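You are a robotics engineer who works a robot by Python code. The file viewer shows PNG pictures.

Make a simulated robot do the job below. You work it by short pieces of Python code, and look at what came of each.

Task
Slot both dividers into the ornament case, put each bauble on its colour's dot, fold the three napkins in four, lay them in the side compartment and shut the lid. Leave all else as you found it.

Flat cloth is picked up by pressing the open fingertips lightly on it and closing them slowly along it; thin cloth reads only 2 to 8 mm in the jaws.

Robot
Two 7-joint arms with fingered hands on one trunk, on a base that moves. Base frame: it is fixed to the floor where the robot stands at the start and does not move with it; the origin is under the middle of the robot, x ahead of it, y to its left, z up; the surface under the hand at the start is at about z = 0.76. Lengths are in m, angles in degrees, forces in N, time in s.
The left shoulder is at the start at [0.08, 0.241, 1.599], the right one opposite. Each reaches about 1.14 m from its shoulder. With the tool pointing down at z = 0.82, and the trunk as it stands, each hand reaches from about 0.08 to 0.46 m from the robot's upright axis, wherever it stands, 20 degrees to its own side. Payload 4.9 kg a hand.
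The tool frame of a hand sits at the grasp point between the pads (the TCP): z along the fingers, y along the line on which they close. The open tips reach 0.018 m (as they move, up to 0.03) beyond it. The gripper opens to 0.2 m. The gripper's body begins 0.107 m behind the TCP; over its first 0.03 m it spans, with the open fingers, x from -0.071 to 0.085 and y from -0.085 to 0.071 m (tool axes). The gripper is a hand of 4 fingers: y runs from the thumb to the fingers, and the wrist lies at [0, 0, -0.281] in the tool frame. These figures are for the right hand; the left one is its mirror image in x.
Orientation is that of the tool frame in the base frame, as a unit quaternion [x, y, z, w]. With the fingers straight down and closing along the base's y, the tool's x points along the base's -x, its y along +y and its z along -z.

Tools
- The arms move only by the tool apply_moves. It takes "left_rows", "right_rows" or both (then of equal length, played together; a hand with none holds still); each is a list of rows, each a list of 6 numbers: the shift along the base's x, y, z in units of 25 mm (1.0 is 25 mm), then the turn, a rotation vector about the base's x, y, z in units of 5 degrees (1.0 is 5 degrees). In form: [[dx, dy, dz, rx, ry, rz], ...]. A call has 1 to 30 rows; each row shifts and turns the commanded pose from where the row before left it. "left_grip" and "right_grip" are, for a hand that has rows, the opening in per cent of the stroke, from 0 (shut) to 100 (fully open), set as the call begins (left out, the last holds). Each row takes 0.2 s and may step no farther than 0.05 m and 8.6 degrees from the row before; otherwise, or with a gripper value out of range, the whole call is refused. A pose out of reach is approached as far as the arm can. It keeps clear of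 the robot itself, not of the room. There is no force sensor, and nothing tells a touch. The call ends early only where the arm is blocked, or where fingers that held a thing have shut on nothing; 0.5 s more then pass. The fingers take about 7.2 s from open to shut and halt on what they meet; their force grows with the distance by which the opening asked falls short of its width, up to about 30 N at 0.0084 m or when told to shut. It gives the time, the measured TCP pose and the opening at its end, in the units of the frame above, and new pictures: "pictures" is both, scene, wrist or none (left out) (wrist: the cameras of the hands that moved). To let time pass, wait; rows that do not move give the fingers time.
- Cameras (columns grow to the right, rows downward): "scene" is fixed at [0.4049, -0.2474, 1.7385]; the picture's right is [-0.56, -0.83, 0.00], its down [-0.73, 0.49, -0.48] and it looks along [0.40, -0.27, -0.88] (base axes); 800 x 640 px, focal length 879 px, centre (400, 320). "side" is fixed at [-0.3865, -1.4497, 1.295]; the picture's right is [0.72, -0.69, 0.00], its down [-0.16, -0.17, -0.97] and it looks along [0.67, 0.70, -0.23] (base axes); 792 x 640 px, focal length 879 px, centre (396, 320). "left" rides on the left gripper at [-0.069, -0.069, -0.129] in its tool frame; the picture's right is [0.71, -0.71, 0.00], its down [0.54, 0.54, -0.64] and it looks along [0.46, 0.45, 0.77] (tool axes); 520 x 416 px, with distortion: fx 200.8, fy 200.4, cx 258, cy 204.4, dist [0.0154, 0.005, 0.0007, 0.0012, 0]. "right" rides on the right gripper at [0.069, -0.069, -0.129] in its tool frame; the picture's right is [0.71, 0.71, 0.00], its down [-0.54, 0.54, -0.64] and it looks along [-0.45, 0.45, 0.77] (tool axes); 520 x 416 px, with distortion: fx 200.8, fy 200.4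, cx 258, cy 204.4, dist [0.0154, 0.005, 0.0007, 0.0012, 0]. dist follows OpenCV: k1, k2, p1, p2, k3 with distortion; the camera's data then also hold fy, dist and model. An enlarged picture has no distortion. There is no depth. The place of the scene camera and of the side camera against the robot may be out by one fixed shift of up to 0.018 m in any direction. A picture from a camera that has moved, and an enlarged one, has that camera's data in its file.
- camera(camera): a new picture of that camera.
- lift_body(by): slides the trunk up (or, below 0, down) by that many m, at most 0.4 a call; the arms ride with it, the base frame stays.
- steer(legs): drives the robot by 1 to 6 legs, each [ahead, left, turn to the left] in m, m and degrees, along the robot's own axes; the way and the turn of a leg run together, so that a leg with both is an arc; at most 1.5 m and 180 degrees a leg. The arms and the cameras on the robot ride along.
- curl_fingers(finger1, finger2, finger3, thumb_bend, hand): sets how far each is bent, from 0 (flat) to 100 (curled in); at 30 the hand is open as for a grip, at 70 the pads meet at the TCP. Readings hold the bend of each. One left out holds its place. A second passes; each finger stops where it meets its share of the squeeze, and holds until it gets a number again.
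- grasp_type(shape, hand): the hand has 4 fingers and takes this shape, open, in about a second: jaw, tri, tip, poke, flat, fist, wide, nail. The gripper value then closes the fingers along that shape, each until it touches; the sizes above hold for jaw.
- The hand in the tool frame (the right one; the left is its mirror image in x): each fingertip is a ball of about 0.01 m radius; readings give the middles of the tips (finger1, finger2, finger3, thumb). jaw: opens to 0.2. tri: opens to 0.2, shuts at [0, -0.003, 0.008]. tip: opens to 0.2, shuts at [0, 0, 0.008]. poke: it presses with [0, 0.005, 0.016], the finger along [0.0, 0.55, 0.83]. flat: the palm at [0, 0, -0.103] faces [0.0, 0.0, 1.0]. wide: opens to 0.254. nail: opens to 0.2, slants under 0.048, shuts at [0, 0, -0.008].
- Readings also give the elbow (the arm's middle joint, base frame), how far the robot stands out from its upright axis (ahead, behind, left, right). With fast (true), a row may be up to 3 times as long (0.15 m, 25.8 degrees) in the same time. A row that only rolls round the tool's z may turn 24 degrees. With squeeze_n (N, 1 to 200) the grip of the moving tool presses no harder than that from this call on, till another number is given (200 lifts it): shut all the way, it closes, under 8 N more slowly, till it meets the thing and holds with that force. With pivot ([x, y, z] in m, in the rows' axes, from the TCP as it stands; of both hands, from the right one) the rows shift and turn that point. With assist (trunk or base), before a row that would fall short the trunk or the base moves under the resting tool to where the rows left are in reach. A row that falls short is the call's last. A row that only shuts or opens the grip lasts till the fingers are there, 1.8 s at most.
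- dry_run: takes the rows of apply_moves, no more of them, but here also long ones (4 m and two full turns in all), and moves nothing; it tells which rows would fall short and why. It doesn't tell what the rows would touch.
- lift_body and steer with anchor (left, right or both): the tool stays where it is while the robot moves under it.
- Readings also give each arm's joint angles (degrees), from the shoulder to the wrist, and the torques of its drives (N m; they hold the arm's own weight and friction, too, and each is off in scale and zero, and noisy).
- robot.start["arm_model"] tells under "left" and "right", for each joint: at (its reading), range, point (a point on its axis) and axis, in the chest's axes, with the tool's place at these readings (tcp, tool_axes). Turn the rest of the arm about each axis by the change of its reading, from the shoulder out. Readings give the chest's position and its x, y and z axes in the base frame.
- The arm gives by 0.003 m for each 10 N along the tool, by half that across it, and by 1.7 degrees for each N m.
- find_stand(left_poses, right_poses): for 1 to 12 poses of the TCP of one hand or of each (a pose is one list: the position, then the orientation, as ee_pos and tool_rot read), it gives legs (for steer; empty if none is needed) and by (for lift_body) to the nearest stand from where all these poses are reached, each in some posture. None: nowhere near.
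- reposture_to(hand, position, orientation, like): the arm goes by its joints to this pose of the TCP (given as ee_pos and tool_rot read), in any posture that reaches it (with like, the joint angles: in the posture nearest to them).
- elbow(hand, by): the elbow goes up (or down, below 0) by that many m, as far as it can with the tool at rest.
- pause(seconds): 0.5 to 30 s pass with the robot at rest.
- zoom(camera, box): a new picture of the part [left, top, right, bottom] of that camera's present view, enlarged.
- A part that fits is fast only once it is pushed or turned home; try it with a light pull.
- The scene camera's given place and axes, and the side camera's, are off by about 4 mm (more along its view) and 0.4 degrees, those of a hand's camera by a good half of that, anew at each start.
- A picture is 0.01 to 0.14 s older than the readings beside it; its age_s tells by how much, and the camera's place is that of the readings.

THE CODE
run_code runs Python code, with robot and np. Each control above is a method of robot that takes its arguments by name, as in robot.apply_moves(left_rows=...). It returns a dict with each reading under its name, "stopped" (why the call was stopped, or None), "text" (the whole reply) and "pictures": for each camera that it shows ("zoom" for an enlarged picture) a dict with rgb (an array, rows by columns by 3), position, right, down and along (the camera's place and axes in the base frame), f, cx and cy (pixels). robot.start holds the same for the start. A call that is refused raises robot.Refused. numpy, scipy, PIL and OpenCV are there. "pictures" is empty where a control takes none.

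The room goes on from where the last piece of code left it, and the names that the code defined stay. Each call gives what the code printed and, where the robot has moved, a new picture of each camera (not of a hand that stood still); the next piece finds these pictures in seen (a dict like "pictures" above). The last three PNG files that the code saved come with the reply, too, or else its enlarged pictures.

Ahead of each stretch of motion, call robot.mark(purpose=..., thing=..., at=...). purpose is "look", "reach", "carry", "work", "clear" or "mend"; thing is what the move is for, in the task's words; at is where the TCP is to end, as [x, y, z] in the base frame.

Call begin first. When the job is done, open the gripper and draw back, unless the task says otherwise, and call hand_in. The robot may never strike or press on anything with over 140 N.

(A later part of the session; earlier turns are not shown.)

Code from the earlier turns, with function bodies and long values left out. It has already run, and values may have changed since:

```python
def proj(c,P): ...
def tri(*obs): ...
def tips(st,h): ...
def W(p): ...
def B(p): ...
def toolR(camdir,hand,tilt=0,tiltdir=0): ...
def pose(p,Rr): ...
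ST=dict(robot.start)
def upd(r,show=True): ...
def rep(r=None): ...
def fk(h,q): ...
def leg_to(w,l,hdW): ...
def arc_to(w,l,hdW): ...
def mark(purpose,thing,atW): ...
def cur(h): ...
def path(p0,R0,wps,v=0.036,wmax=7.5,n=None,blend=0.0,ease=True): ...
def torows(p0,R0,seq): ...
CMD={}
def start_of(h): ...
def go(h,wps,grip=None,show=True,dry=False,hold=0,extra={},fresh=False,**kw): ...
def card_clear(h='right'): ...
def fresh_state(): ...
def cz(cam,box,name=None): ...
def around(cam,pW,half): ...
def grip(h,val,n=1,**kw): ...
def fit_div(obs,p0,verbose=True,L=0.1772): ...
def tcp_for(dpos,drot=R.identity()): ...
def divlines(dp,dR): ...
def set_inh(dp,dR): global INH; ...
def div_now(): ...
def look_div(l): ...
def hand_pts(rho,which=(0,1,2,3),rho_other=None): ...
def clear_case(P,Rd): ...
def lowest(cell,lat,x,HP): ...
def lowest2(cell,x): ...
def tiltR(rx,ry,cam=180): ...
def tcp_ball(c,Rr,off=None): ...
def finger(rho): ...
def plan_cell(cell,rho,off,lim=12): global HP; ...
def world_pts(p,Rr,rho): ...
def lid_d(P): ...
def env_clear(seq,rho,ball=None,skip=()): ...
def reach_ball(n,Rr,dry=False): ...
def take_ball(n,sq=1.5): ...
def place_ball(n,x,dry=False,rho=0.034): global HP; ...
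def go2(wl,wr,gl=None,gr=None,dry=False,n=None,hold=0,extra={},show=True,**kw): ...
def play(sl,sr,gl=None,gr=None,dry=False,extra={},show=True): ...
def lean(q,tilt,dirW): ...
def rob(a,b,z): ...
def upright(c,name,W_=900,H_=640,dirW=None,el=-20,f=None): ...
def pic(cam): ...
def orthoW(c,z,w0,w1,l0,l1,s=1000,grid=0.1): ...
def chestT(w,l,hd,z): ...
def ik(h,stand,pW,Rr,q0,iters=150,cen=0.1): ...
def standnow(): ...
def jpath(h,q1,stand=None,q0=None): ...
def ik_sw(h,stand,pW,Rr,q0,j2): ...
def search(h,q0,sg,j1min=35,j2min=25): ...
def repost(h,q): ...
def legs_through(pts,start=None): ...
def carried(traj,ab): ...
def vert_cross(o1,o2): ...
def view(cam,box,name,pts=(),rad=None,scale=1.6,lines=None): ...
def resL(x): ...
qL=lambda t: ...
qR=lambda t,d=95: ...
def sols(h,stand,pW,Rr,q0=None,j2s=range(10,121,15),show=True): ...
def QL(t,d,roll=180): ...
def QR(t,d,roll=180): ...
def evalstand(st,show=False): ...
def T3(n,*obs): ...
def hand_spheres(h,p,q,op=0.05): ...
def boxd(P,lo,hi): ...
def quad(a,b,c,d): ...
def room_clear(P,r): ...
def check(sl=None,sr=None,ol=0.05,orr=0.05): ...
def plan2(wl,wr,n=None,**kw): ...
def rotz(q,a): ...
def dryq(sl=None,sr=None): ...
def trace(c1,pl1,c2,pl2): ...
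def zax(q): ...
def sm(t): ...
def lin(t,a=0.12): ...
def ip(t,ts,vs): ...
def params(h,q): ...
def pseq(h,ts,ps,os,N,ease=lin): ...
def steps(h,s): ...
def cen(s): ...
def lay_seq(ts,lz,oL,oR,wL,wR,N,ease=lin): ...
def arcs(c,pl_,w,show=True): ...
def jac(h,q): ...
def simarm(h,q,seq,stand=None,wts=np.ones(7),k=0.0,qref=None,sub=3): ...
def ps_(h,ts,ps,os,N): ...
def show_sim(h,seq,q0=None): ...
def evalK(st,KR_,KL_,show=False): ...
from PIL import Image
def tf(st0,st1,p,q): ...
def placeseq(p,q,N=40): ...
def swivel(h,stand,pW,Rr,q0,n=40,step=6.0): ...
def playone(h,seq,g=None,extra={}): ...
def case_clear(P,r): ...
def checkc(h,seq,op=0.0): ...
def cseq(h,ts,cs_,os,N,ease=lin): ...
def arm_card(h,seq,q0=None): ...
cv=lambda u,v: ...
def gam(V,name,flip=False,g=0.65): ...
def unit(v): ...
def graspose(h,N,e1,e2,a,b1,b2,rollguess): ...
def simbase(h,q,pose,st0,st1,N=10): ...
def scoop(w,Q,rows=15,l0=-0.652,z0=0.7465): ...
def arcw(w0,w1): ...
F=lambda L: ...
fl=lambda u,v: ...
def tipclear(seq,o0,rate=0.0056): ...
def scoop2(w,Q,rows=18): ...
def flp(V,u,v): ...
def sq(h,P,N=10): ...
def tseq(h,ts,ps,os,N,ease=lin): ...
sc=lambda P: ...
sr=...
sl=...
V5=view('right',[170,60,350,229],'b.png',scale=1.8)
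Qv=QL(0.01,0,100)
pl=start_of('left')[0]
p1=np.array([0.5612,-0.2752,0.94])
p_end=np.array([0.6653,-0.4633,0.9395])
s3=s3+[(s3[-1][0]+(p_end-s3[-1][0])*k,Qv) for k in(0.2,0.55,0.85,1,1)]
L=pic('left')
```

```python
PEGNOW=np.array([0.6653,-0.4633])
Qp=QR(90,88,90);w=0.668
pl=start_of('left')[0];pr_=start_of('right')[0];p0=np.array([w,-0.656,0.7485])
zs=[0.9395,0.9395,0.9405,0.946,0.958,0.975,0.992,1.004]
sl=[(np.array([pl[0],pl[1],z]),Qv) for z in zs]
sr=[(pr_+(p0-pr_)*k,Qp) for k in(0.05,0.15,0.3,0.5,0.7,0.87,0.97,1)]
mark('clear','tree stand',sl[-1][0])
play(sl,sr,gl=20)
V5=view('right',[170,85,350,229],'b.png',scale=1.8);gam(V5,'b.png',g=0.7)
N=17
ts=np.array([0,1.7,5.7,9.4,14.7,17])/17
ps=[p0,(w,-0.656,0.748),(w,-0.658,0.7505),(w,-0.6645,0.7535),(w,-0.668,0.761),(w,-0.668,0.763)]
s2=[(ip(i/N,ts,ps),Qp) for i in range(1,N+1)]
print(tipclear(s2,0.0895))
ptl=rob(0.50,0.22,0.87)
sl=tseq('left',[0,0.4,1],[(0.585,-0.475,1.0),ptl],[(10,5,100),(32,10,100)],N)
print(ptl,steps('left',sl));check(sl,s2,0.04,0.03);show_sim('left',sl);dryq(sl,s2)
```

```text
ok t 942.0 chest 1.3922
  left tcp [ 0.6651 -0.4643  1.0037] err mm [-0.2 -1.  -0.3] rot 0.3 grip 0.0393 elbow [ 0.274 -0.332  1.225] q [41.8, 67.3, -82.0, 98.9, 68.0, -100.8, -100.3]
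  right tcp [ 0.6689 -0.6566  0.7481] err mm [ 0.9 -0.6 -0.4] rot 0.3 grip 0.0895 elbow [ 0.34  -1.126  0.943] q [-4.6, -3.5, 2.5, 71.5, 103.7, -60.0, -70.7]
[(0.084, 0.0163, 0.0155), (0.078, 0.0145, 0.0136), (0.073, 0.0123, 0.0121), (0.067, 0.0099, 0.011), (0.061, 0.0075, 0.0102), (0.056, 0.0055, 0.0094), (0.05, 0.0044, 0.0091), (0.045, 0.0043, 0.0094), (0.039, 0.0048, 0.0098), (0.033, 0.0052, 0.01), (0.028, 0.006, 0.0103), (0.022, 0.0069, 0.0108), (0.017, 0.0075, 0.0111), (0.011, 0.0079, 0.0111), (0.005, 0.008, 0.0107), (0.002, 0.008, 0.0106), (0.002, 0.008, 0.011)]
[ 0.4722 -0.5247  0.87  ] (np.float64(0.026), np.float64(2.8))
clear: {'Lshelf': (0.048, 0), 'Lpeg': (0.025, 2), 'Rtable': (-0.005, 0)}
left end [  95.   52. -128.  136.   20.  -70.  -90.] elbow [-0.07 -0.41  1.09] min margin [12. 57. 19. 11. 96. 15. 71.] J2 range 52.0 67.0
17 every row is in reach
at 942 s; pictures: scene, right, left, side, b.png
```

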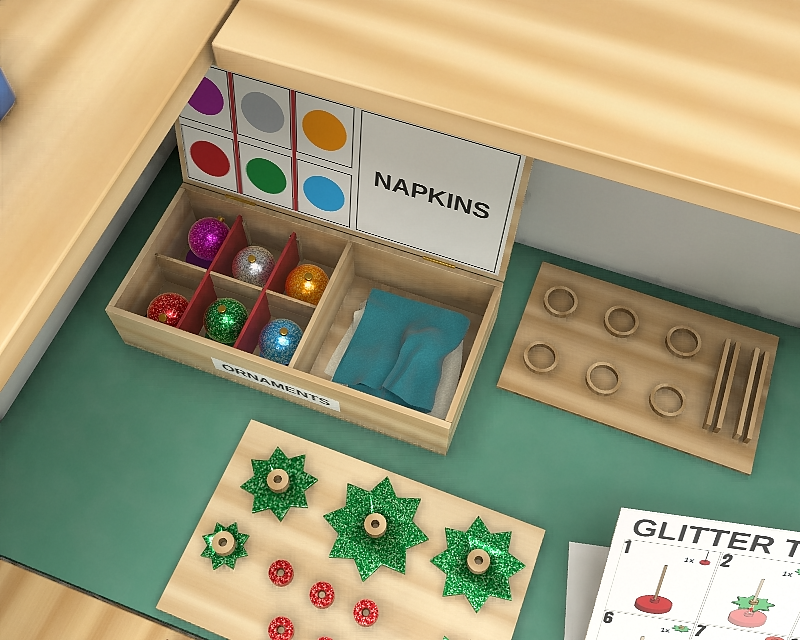

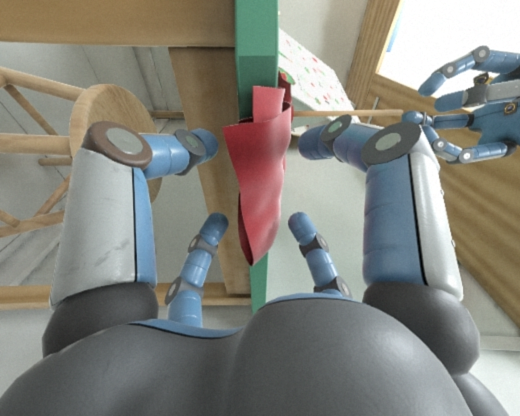

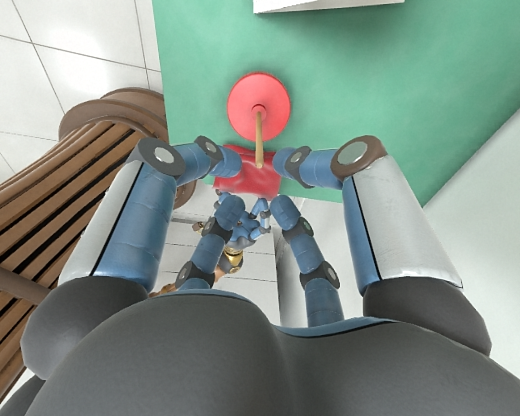

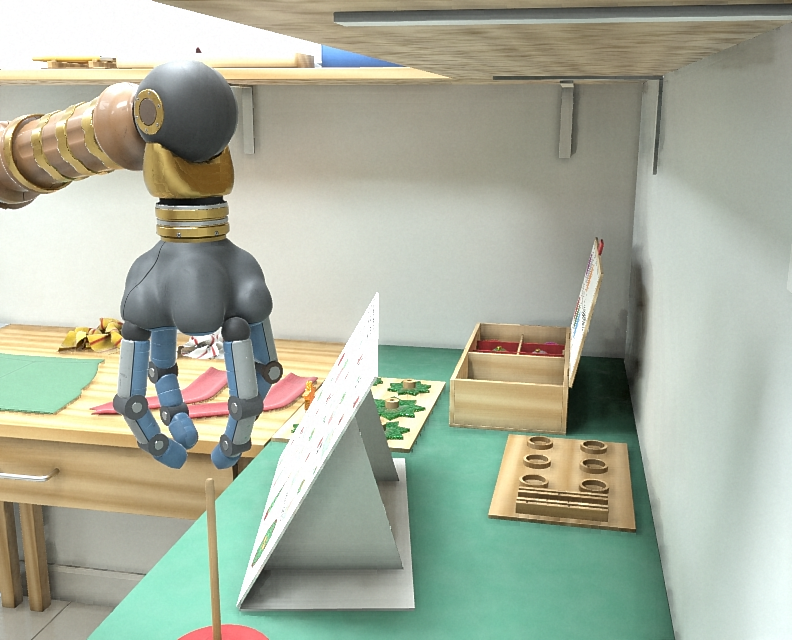

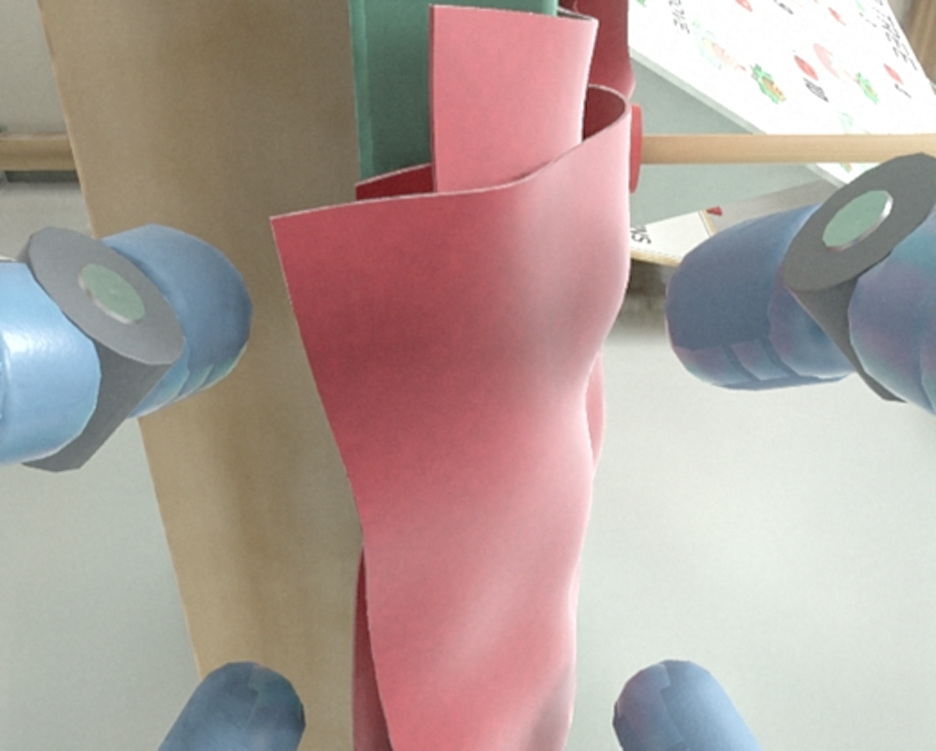

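```python
N=18
ts=np.array([0,1.7,5.7,9.4,12.5,15,18])/18
ps=[p0,(w,-0.656,0.748),(w,-0.658,0.7505),(w,-0.6645,0.7535),(w,-0.6665,0.7625),(w,-0.6655,0.7715),(w,-0.6635,0.7745)]
s2=[(ip(i/N,ts,ps),Qp) for i in range(1,N+1)]
print([c[1] for c in tipclear(s2,0.0895)])
ptl=rob(0.52,0.21,0.87)
sl=tseq('left',[0,0.4,1],[(0.585,-0.475,1.0),ptl],[(10,5,100),(32,10,100)],N)
mark('reach','red napkin',s2[-1][0])
play(sl,s2,gr=0,extra=dict(squeeze_n=12))
print(W(tips(ST,'right')).round(4))
V6=view('right',[215,140,315,240],'b.png',scale=1.7);gam(V6,'b.png',g=0.7)
V5=view('right',[190,55,330,180],'a.png',scale=1.7);gam(V5,'a.png',g=0.7)
```

```text
[0.0163, 0.0145, 0.0123, 0.0099, 0.0075, 0.0055, 0.0045, 0.0045, 0.0048, 0.0051, 0.0059, 0.0064, 0.0064, 0.006, 0.0055, 0.0053, 0.0049, 0.0043]
ok t 946.0 chest 1.3933
  left tcp [ 0.4949 -0.5241  0.8702] err mm [ 0.4 -0.2  0.2] rot 0.2 grip 0.0393 elbow [-0.042 -0.41   1.089] q [92.0, 50.4, -126.0, 134.6, 20.6, -70.7, -89.1]
  right tcp [ 0.6692 -0.6635  0.7745] err mm [ 1.2  0.  -0. ] rot 0.3 grip 0.0 elbow [ 0.329 -1.134  0.944] q [-4.3, -5.4, 3.1, 77.2, 101.2, -59.9, -66.0]
[[ 0.6602 -0.6534  0.7891]
 [ 0.6797 -0.6547  0.7862]
 [ 0.6786 -0.6531  0.7661]
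 [ 0.6659 -0.6522  0.7706]]
at 946 s; pictures: scene, right, left, side, b.png, a.png
```

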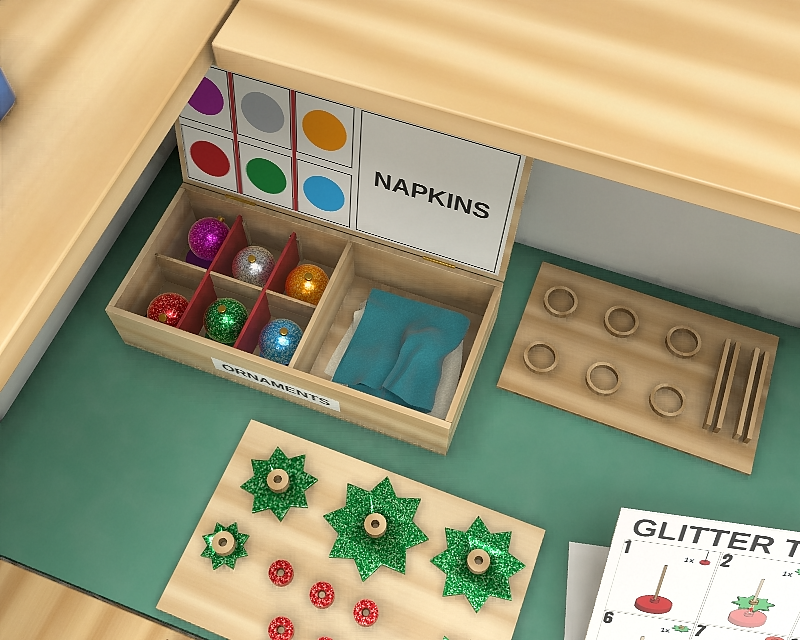

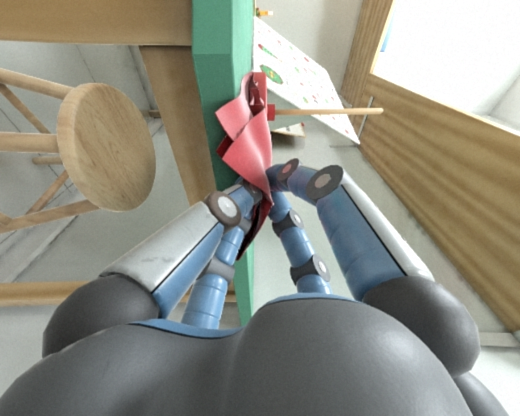

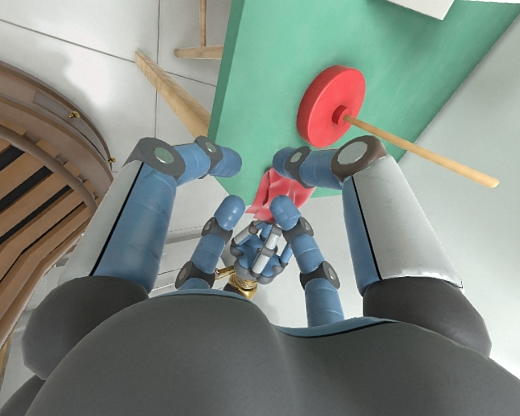

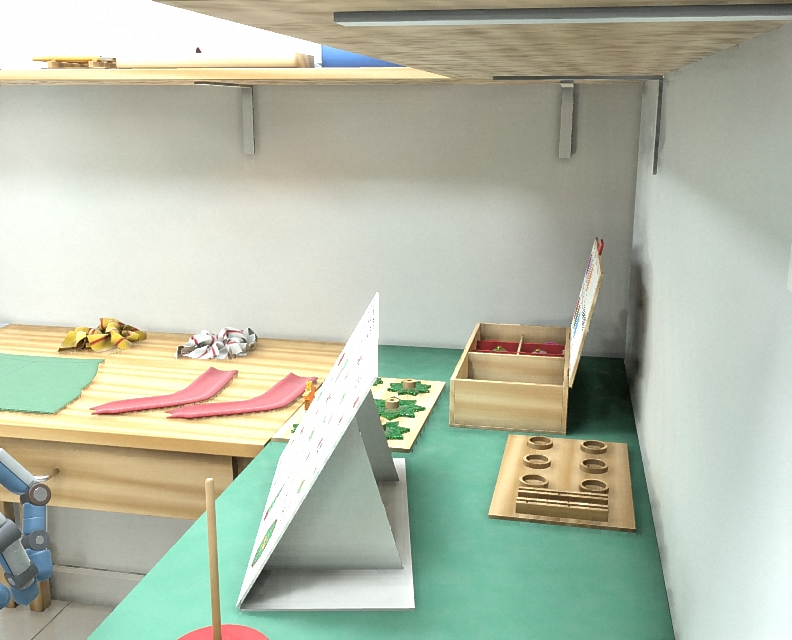

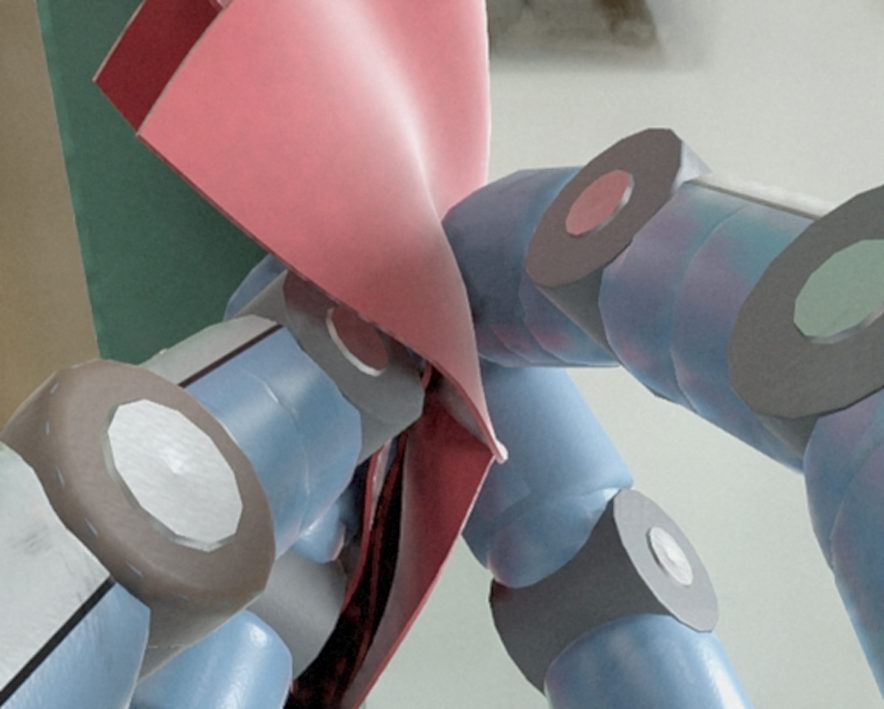

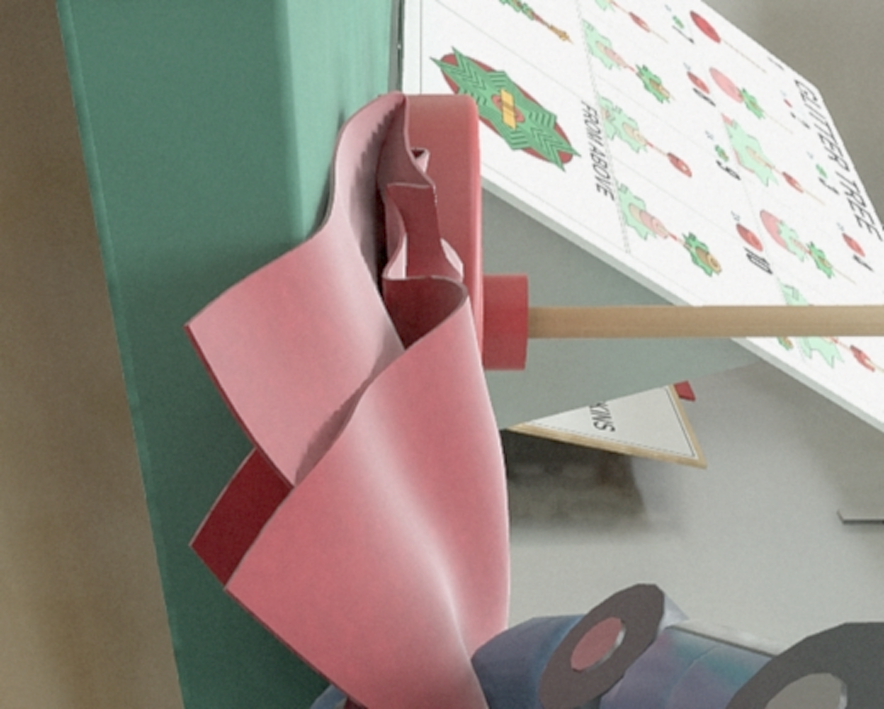

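```python
sr=tseq('right',[0,0.36,1],[(w,-0.664,0.803),(w,-0.652,0.858)],[(86,88,90),(76,86,90)],7)
print(steps('right',sr));check(None,sr,0.04,0)
mark('carry','red napkin',rob(0.60,-0.20,0.98))
playone('right',sr)
L=pic('left');u=proj(L,B(np.array([0.66,-0.62,0.82]))).ravel();print(u)
Vl=view('left',[int(u[0]-55),int(u[1]-44),int(u[0]+55),int(u[1]+44)],'a.png',scale=1.8);Ul=upright(Vl,'a.png',f=Vl['f']*0.85)
V5=view('right',[130,40,330,240],'b.png',scale=1.8);gam(V5,'b.png',g=0.7)
```

```text
(np.float64(0.015), np.float64(2.8))
clear: {'Rtable': (0.009, 0)}
ok t 948.0 right tcp [ 0.6691 -0.6525  0.858 ] err mm [ 1.1 -0.5  0. ] grip 0.0 elbow [ 0.302 -1.153  0.946] q [-7.1, -9.6, 2.5, 102.8, 71.0, -54.8, -31.2] chest 1.3932
[303.2792 213.7792]
at 948 s; pictures: scene, right, side, a.png, b.png
```

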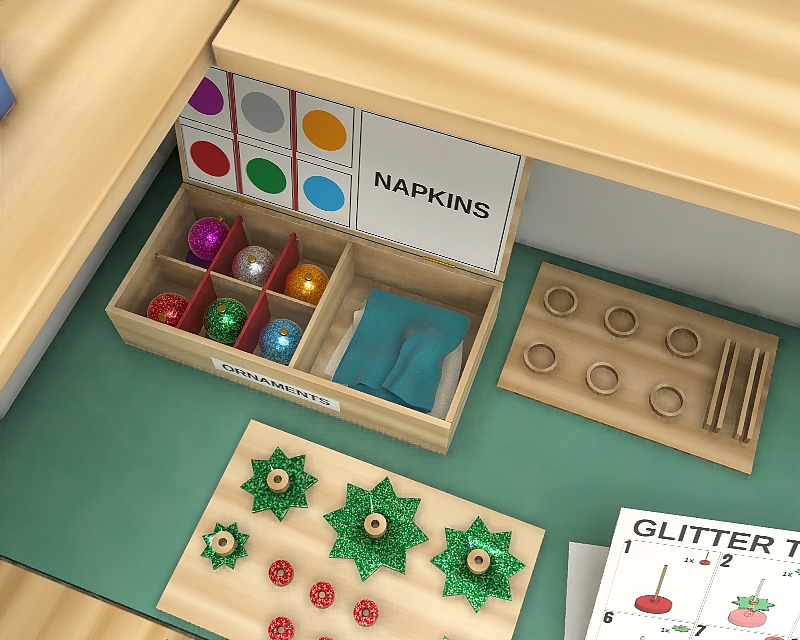

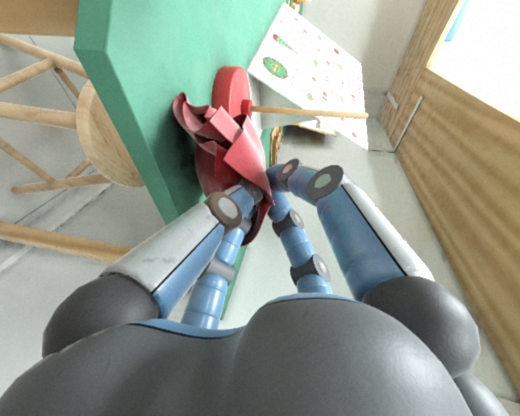

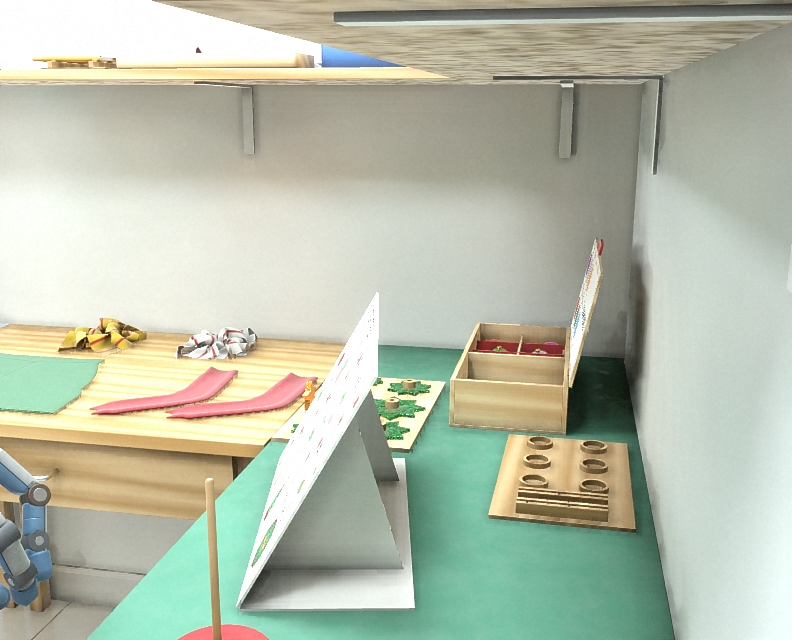

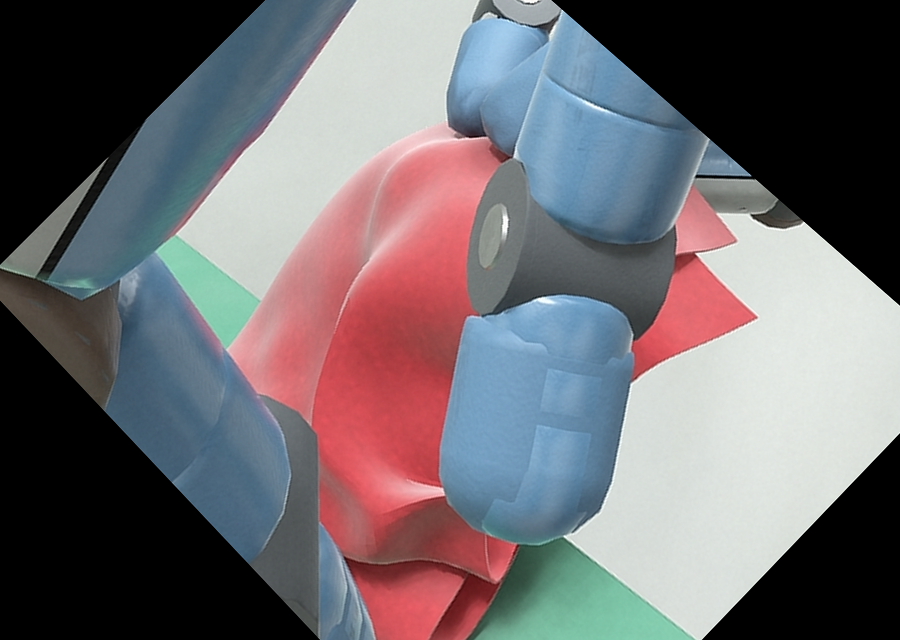

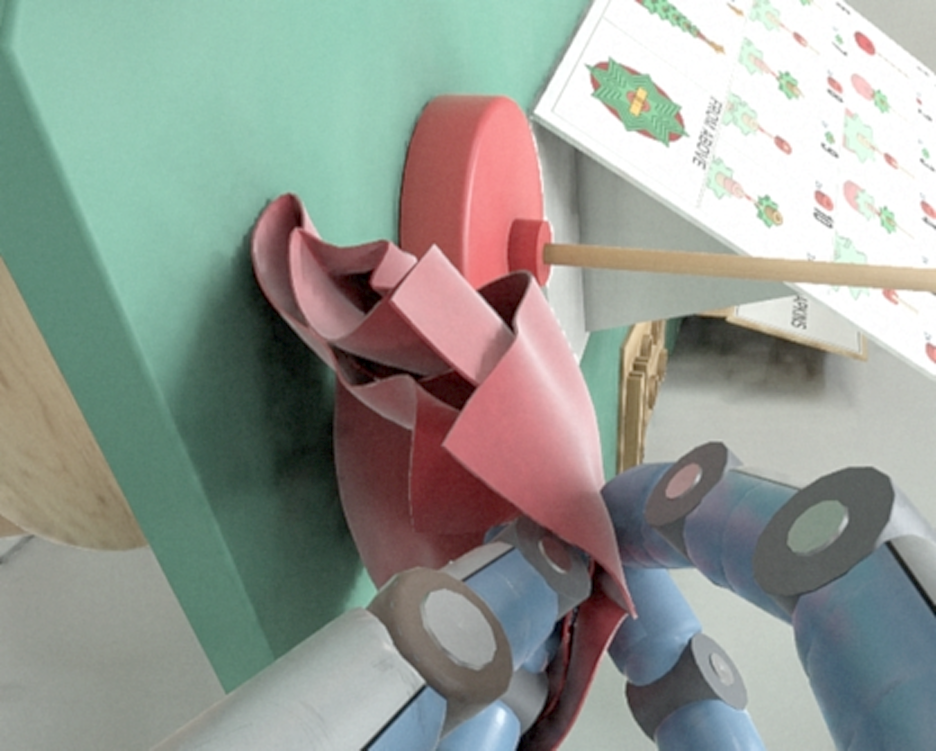

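```python
rep()
```

```text
t 948.0 base W [ 0.14  -0.959] hd 28.8 chest z 1.3932
left tcp [ 0.4951 -0.5252  0.8704] grip 0.0393 elbow [-0.041 -0.409  1.089] q [91.9, 50.3, -125.9, 134.7, 20.6, -70.8, -89.1]
right tcp [ 0.6691 -0.6525  0.858 ] grip 0.0 elbow [ 0.302 -1.153  0.946] q [-7.1, -9.6, 2.5, 102.8, 71.0, -54.8, -31.2]
at 948 s; pictures: none, as the robot has not moved
```

```python
print(params('right',cur('right')[1]), rob(0.60,-0.20,0.98))
s=tseq('right',[0,.15,.55,1],[(0.668,-0.648,0.88),(0.70,-0.70,0.95),rob(0.60,-0.20,0.98)],[(72,86,90),(56,72,90),(42,50,90)],16)
print(steps('right',s));check(sr=s,orr=0.0);show_sim('right',s);arm_card('right',s);dryq(sr=s)
V=pic('side');Image.fromarray(V['rgb']).save('a.png')
V=pic('scene');Image.fromarray(V['rgb']).save('b.png')
V=pic('right');gam(V,'c.png')
```

```text
(np.float64(75.97627854531547), np.float64(85.9016551874277), np.float64(90.22975853847642)) [ 0.7624 -0.8444  0.98  ]
(np.float64(0.03), np.float64(4.5))
clear: {'Rtable': (0.074, 0)}
right end [ -2.  -4.   6. 136.  17. -92.  27.] elbow [ 0.34 -1.13  0.95] min margin [ 99.  57. 141.  11.  94.  23. 142.] J2 range -9.0 -4.0
arm-card 0.553 arm-shelf 0.242
16 every row is in reach
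at 948 s; pictures: scene, side, a.png, b.png, c.png
```

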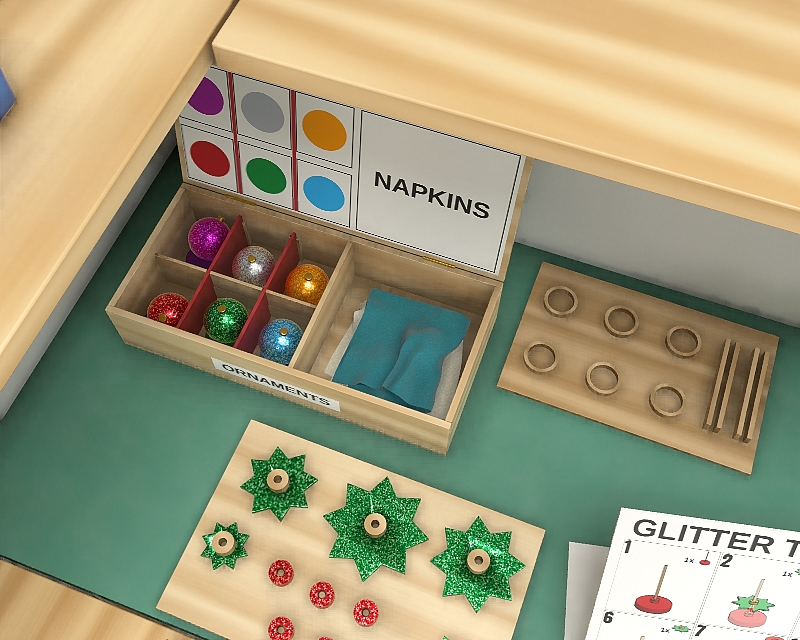

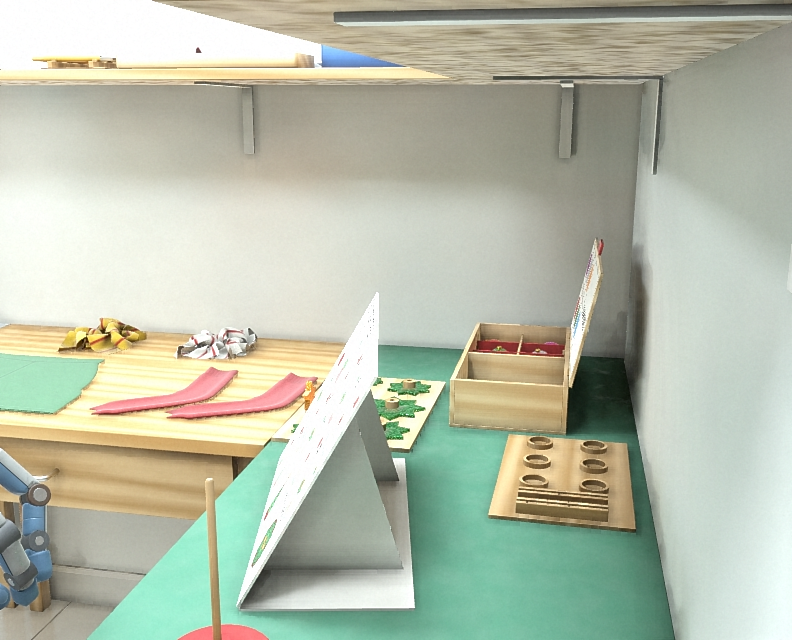

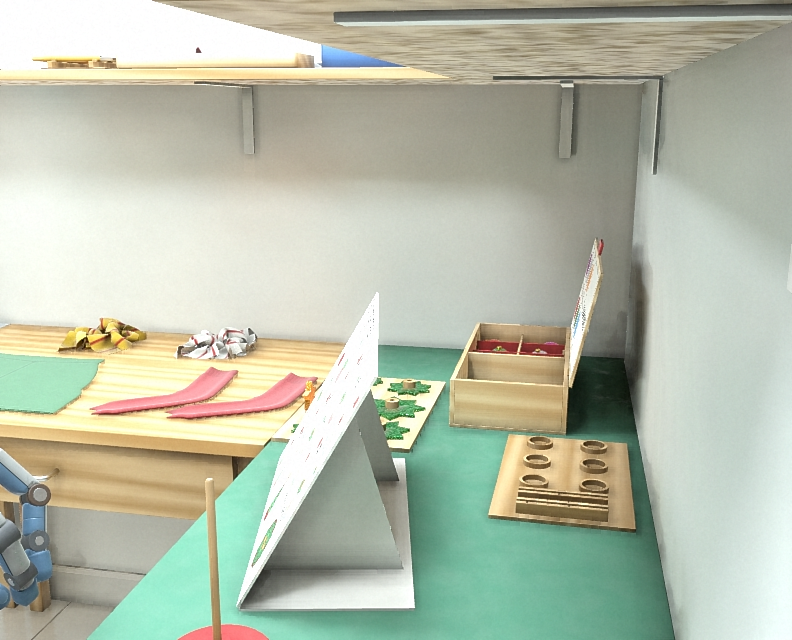

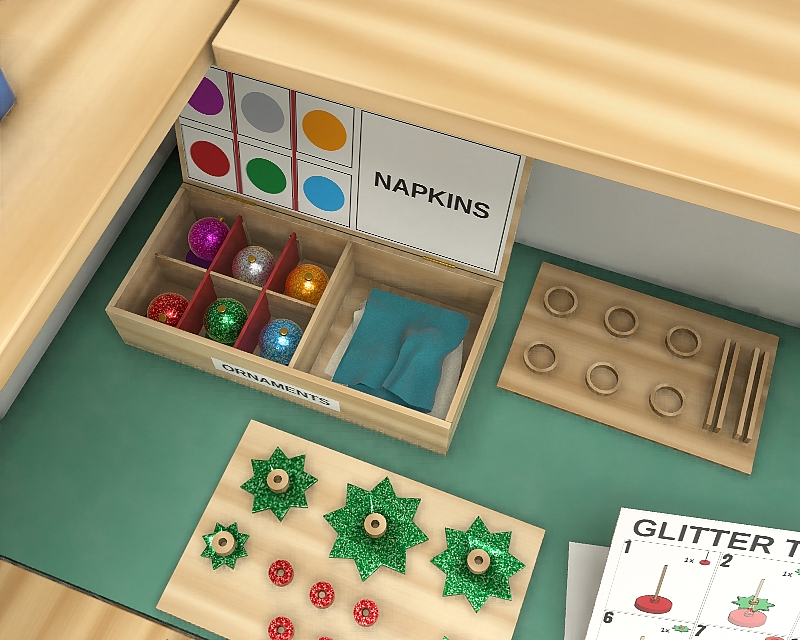

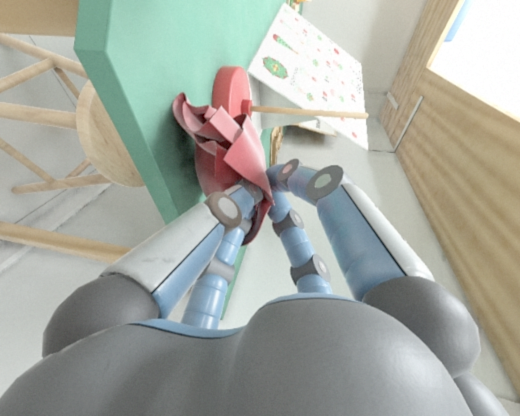

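```python
s=tseq('right',[0,.35,1],[(0.668,-0.644,0.882),(0.672,-0.64,0.93)],[(72,86,90),(60,80,90)],7)
print(steps('right',s));check(sr=s,orr=0.0)
mark('carry','red napkin',s[-1][0])
playone('right',s)
p=cur('right')[0]
c=pic('left');u=proj(c,B(p+[0,0,-0.06]));print(u)
gam(pic('right'),'a.png')
gam(c,'b.png')
```

```text
(np.float64(0.012), np.float64(4.0))
clear: {'Rtable': (0.078, 0)}
ok t 950.3 right tcp [ 0.6729 -0.6403  0.9301] err mm [ 0.9 -0.3  0.1] grip 0.0 elbow [ 0.325 -1.133  0.944] q [-9.8, -5.6, -1.1, 119.3, 37.9, -66.3, 4.2] chest 1.3932
[323.0292 242.1138]
at 951 s; pictures: scene, right, side, a.png, b.png
```

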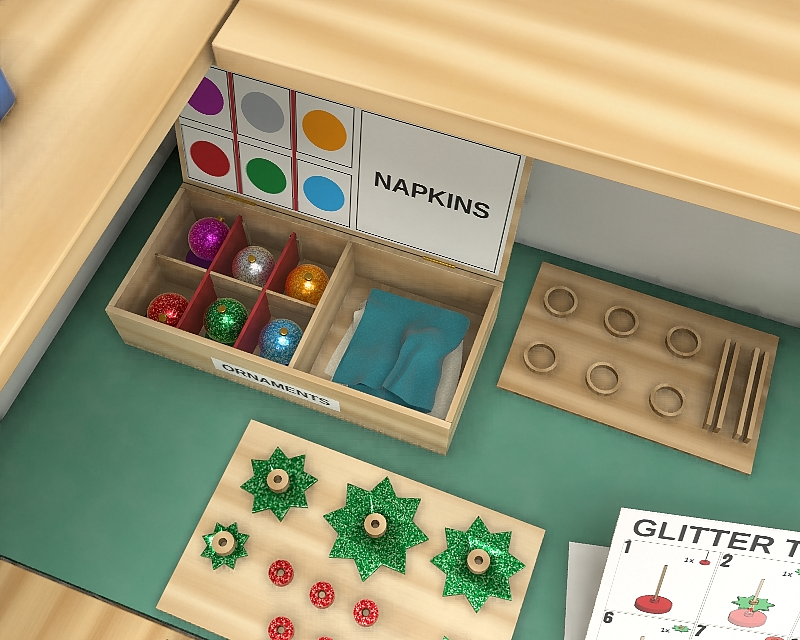

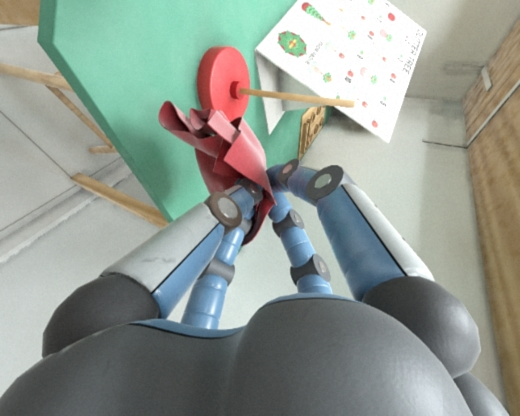

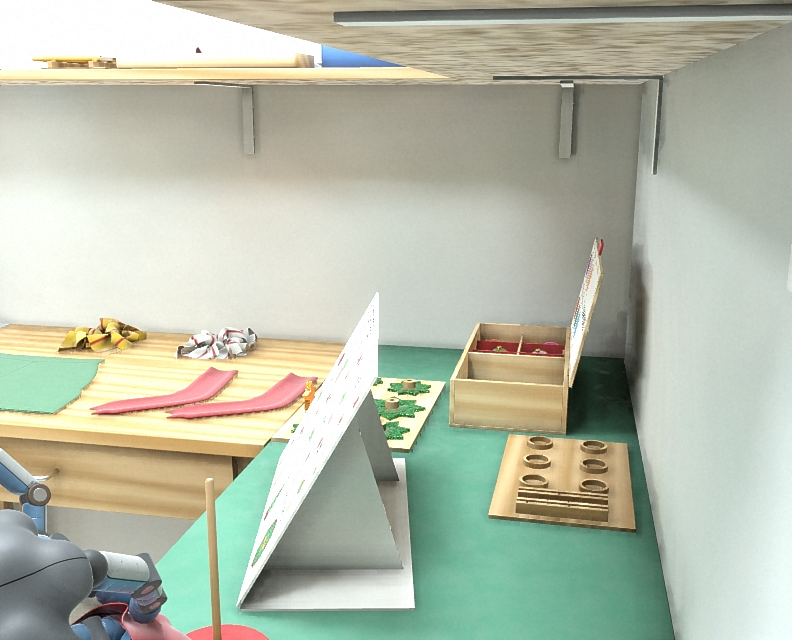

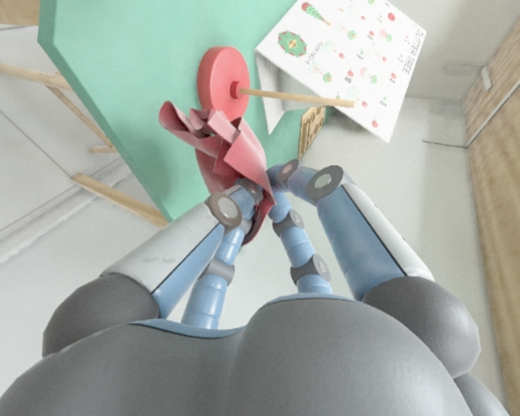

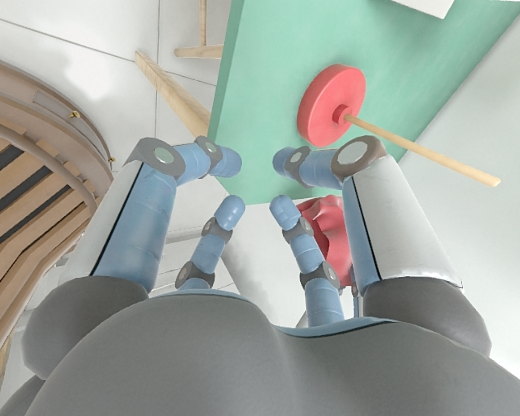

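```python
V=view('right',[140,80,300,250],'a.png',scale=1.6);gam(V,'a.png',g=0.8)
V=view('left',[270,170,390,320],'b.png',scale=1.6);gam(V,'b.png',g=0.8)
V=view('side',[0,500,260,640],'c.png',scale=1.3);gam(V,'c.png',g=0.8)
```

```text
at 951 s; pictures: a.png, b.png, c.png
```

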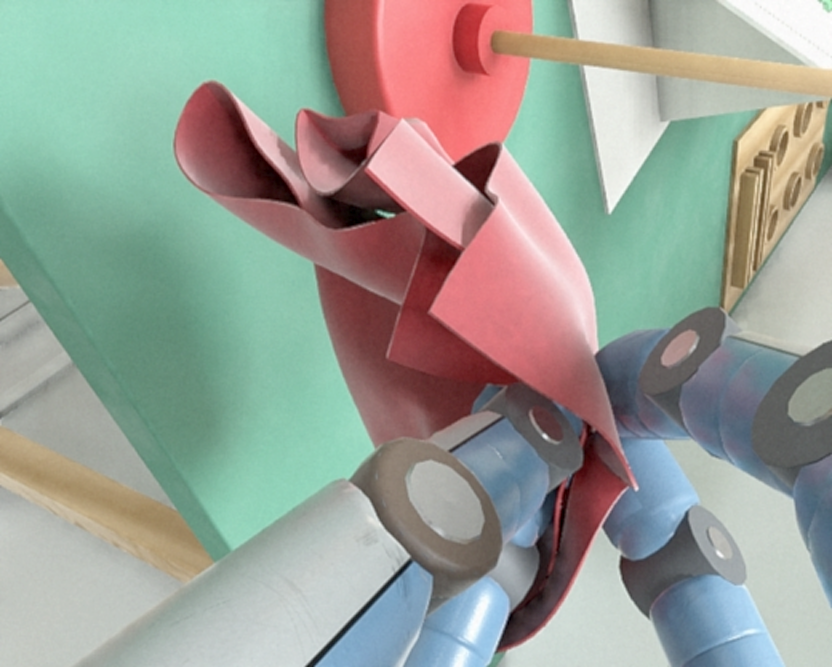

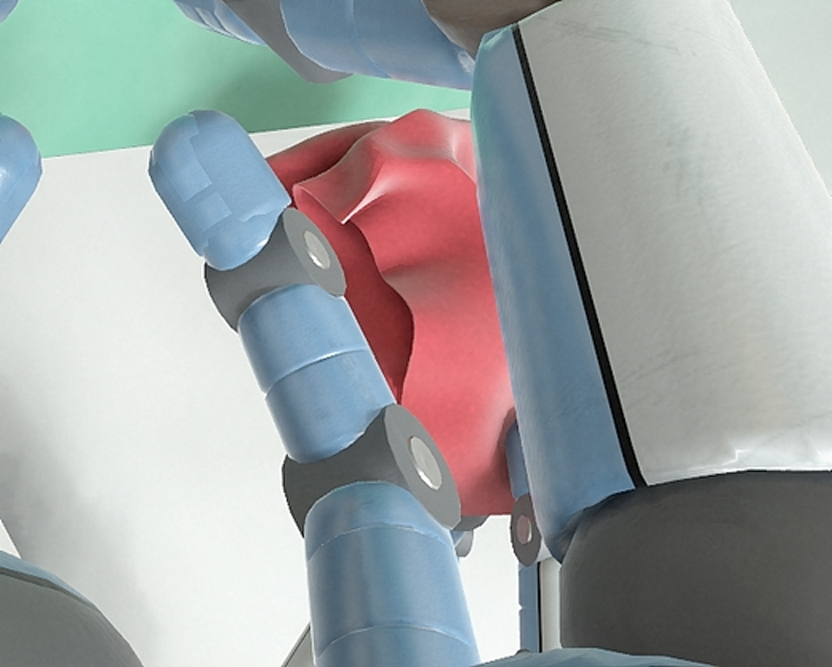

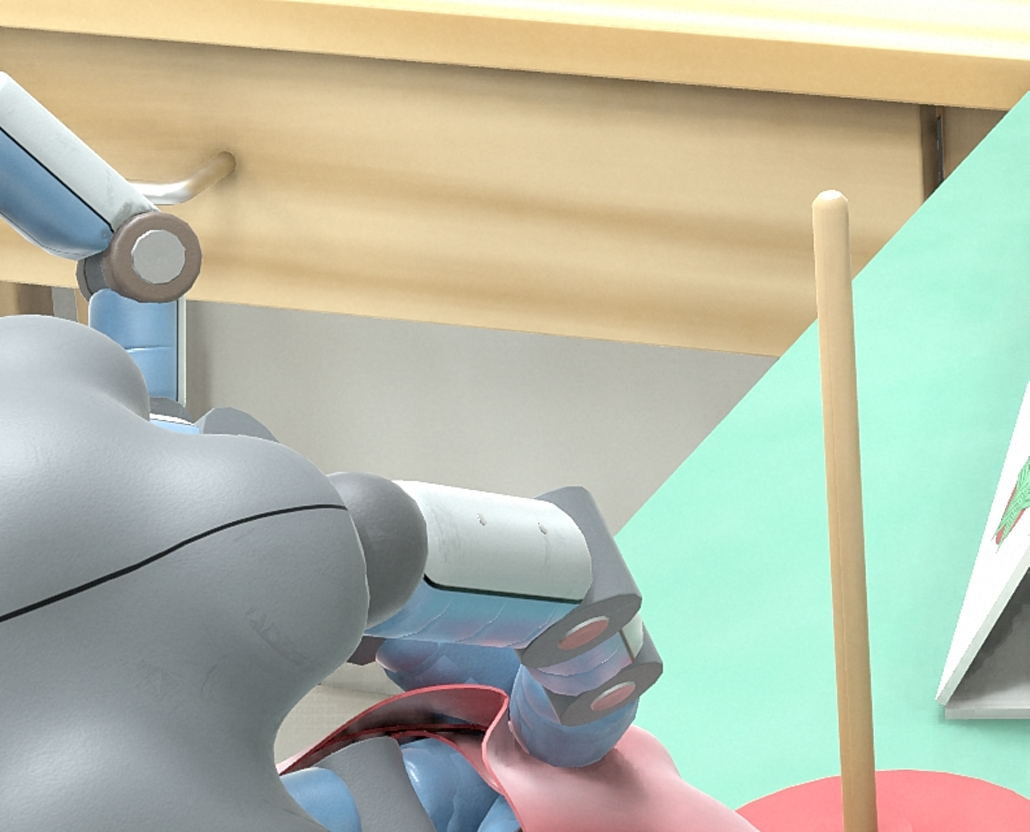

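```python
s=tseq('right',[0,.45,1],[(0.70,-0.715,0.96),rob(0.60,-0.20,0.98)],[(52,68,90),(42,50,90)],11)
print(steps('right',s));check(sr=s,orr=0.0);show_sim('right',s)
st0=standnow()
legs,traj=legs_through([(0.05,-0.44,58),(0.14,-0.13,63)]);print(np.round(legs,3))
pl,ql=cur('left');pr,qr=s[-1]
sl=[tf(st0,(t[0],t[1],t[2],st0[3]+0.15),pl,ql) for t in traj]
sr=[tf(st0,(t[0],t[1],t[2],st0[3]+0.15),pr,qr) for t in traj]
check(sl,sr,0.04,0.0)
for t,a,b in zip(traj,sl,sr): print(t.round(2),a[0].round(2),b[0].round(2))
```

```text
(np.float64(0.029), np.float64(4.0))
clear: {}
right end [ -2.  -4.   6. 136.  17. -92.  27.] elbow [ 0.34 -1.13  0.95] min margin [ 97.  59. 141.  11. 127.  23. 145.] J2 range -7.0 -4.0
[[ 0.294  0.444 29.163]
 [ 0.314  0.074  5.   ]]
clear: {'Rshelf': (0.032, 1)}
[ 0.14 -0.91 31.75] [ 0.48 -0.45  1.02] [ 0.76 -0.76  1.13]
[ 0.14 -0.85 34.67] [ 0.45 -0.39  1.02] [ 0.75 -0.68  1.13]
[ 0.14 -0.8  37.59] [ 0.43 -0.32  1.02] [ 0.74 -0.59  1.13]
[ 0.14 -0.75 40.5 ] [ 0.4  -0.25  1.02] [ 0.72 -0.51  1.13]
[ 0.13 -0.69 43.42] [ 0.36 -0.18  1.02] [ 0.7  -0.43  1.13]
[ 0.12 -0.64 46.33] [ 0.33 -0.12  1.02] [ 0.68 -0.35  1.13]
[ 0.1  -0.59 49.25] [ 0.29 -0.06  1.02] [ 0.65 -0.27  1.13]
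[ 0.09 -0.54 52.17] [ 0.24 -0.    1.02] [ 0.62 -0.19  1.13]
[ 0.07 -0.49 55.08] [0.2  0.06 1.02] [ 0.58 -0.11  1.13]
[ 0.05 -0.44 58.  ] [0.15 0.11 1.02] [ 0.54 -0.04  1.13]
[ 0.06 -0.41 58.5 ] [0.15 0.14 1.02] [ 0.54 -0.    1.13]
[ 0.07 -0.38 59.  ] [0.16 0.17 1.02] [0.55 0.03 1.13]
[ 0.08 -0.35 59.5 ] [0.16 0.21 1.02] [0.56 0.07 1.13]
[ 0.09 -0.32 60.  ] [0.17 0.24 1.02] [0.56 0.1  1.13]
[ 0.1  -0.29 60.5 ] [0.17 0.27 1.02] [0.57 0.14 1.13]
[ 0.11 -0.25 61.  ] [0.18 0.3  1.02] [0.57 0.17 1.13]
[ 0.12 -0.22 61.5 ] [0.18 0.33 1.02] [0.58 0.21 1.13]
[ 0.12 -0.19 62.  ] [0.18 0.36 1.02] [0.58 0.24 1.13]
[ 0.13 -0.16 62.5 ] [0.19 0.4  1.02] [0.59 0.28 1.13]
[ 0.14 -0.13 63.  ] [0.19 0.43 1.02] [0.59 0.31 1.13]
at 951 s; pictures: none, as the robot has not moved
```

```python
s=tseq('right',[0,.45,1],[(0.695,-0.715,0.96),rob(0.59,-0.19,0.98)],[(52,68,90),(43,50,90)],11)
mark('carry','red napkin',(0.59,0.31,1.13))
r=playone('right',s)
if not r['stopped']:
    r=upd(robot.lift_body(by=0.15),False);CMD.clear();print(r['stopped']);rep()
    gam(pic('right'),'a.png',g=0.8)
    V=view('side',[0,300,500,640],'b.png',scale=1.0)
```

```text
ok t 953.2 right tcp [ 0.7501 -0.8406  0.9795] err mm [ 1.3 -0.2 -0.5] grip 0.0 elbow [ 0.323 -1.14   0.944] q [-2.6, -6.3, 5.2, 137.6, 16.4, -90.7, 27.4] chest 1.3932
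None
t 955.7 base W [ 0.14  -0.959] hd 28.8 chest z 1.543
left tcp [ 0.4948 -0.525   1.0204] grip 0.0393 elbow [-0.042 -0.41   1.239] q [92.1, 50.3, -126.0, 134.7, 20.6, -70.8, -89.2]
right tcp [ 0.7499 -0.8408  1.1295] grip 0.0 elbow [ 0.324 -1.139  1.094] q [-2.4, -6.3, 5.1, 137.7, 16.4, -90.8, 27.4]
at 956 s; pictures: scene, right, left, side, a.png, b.png
```

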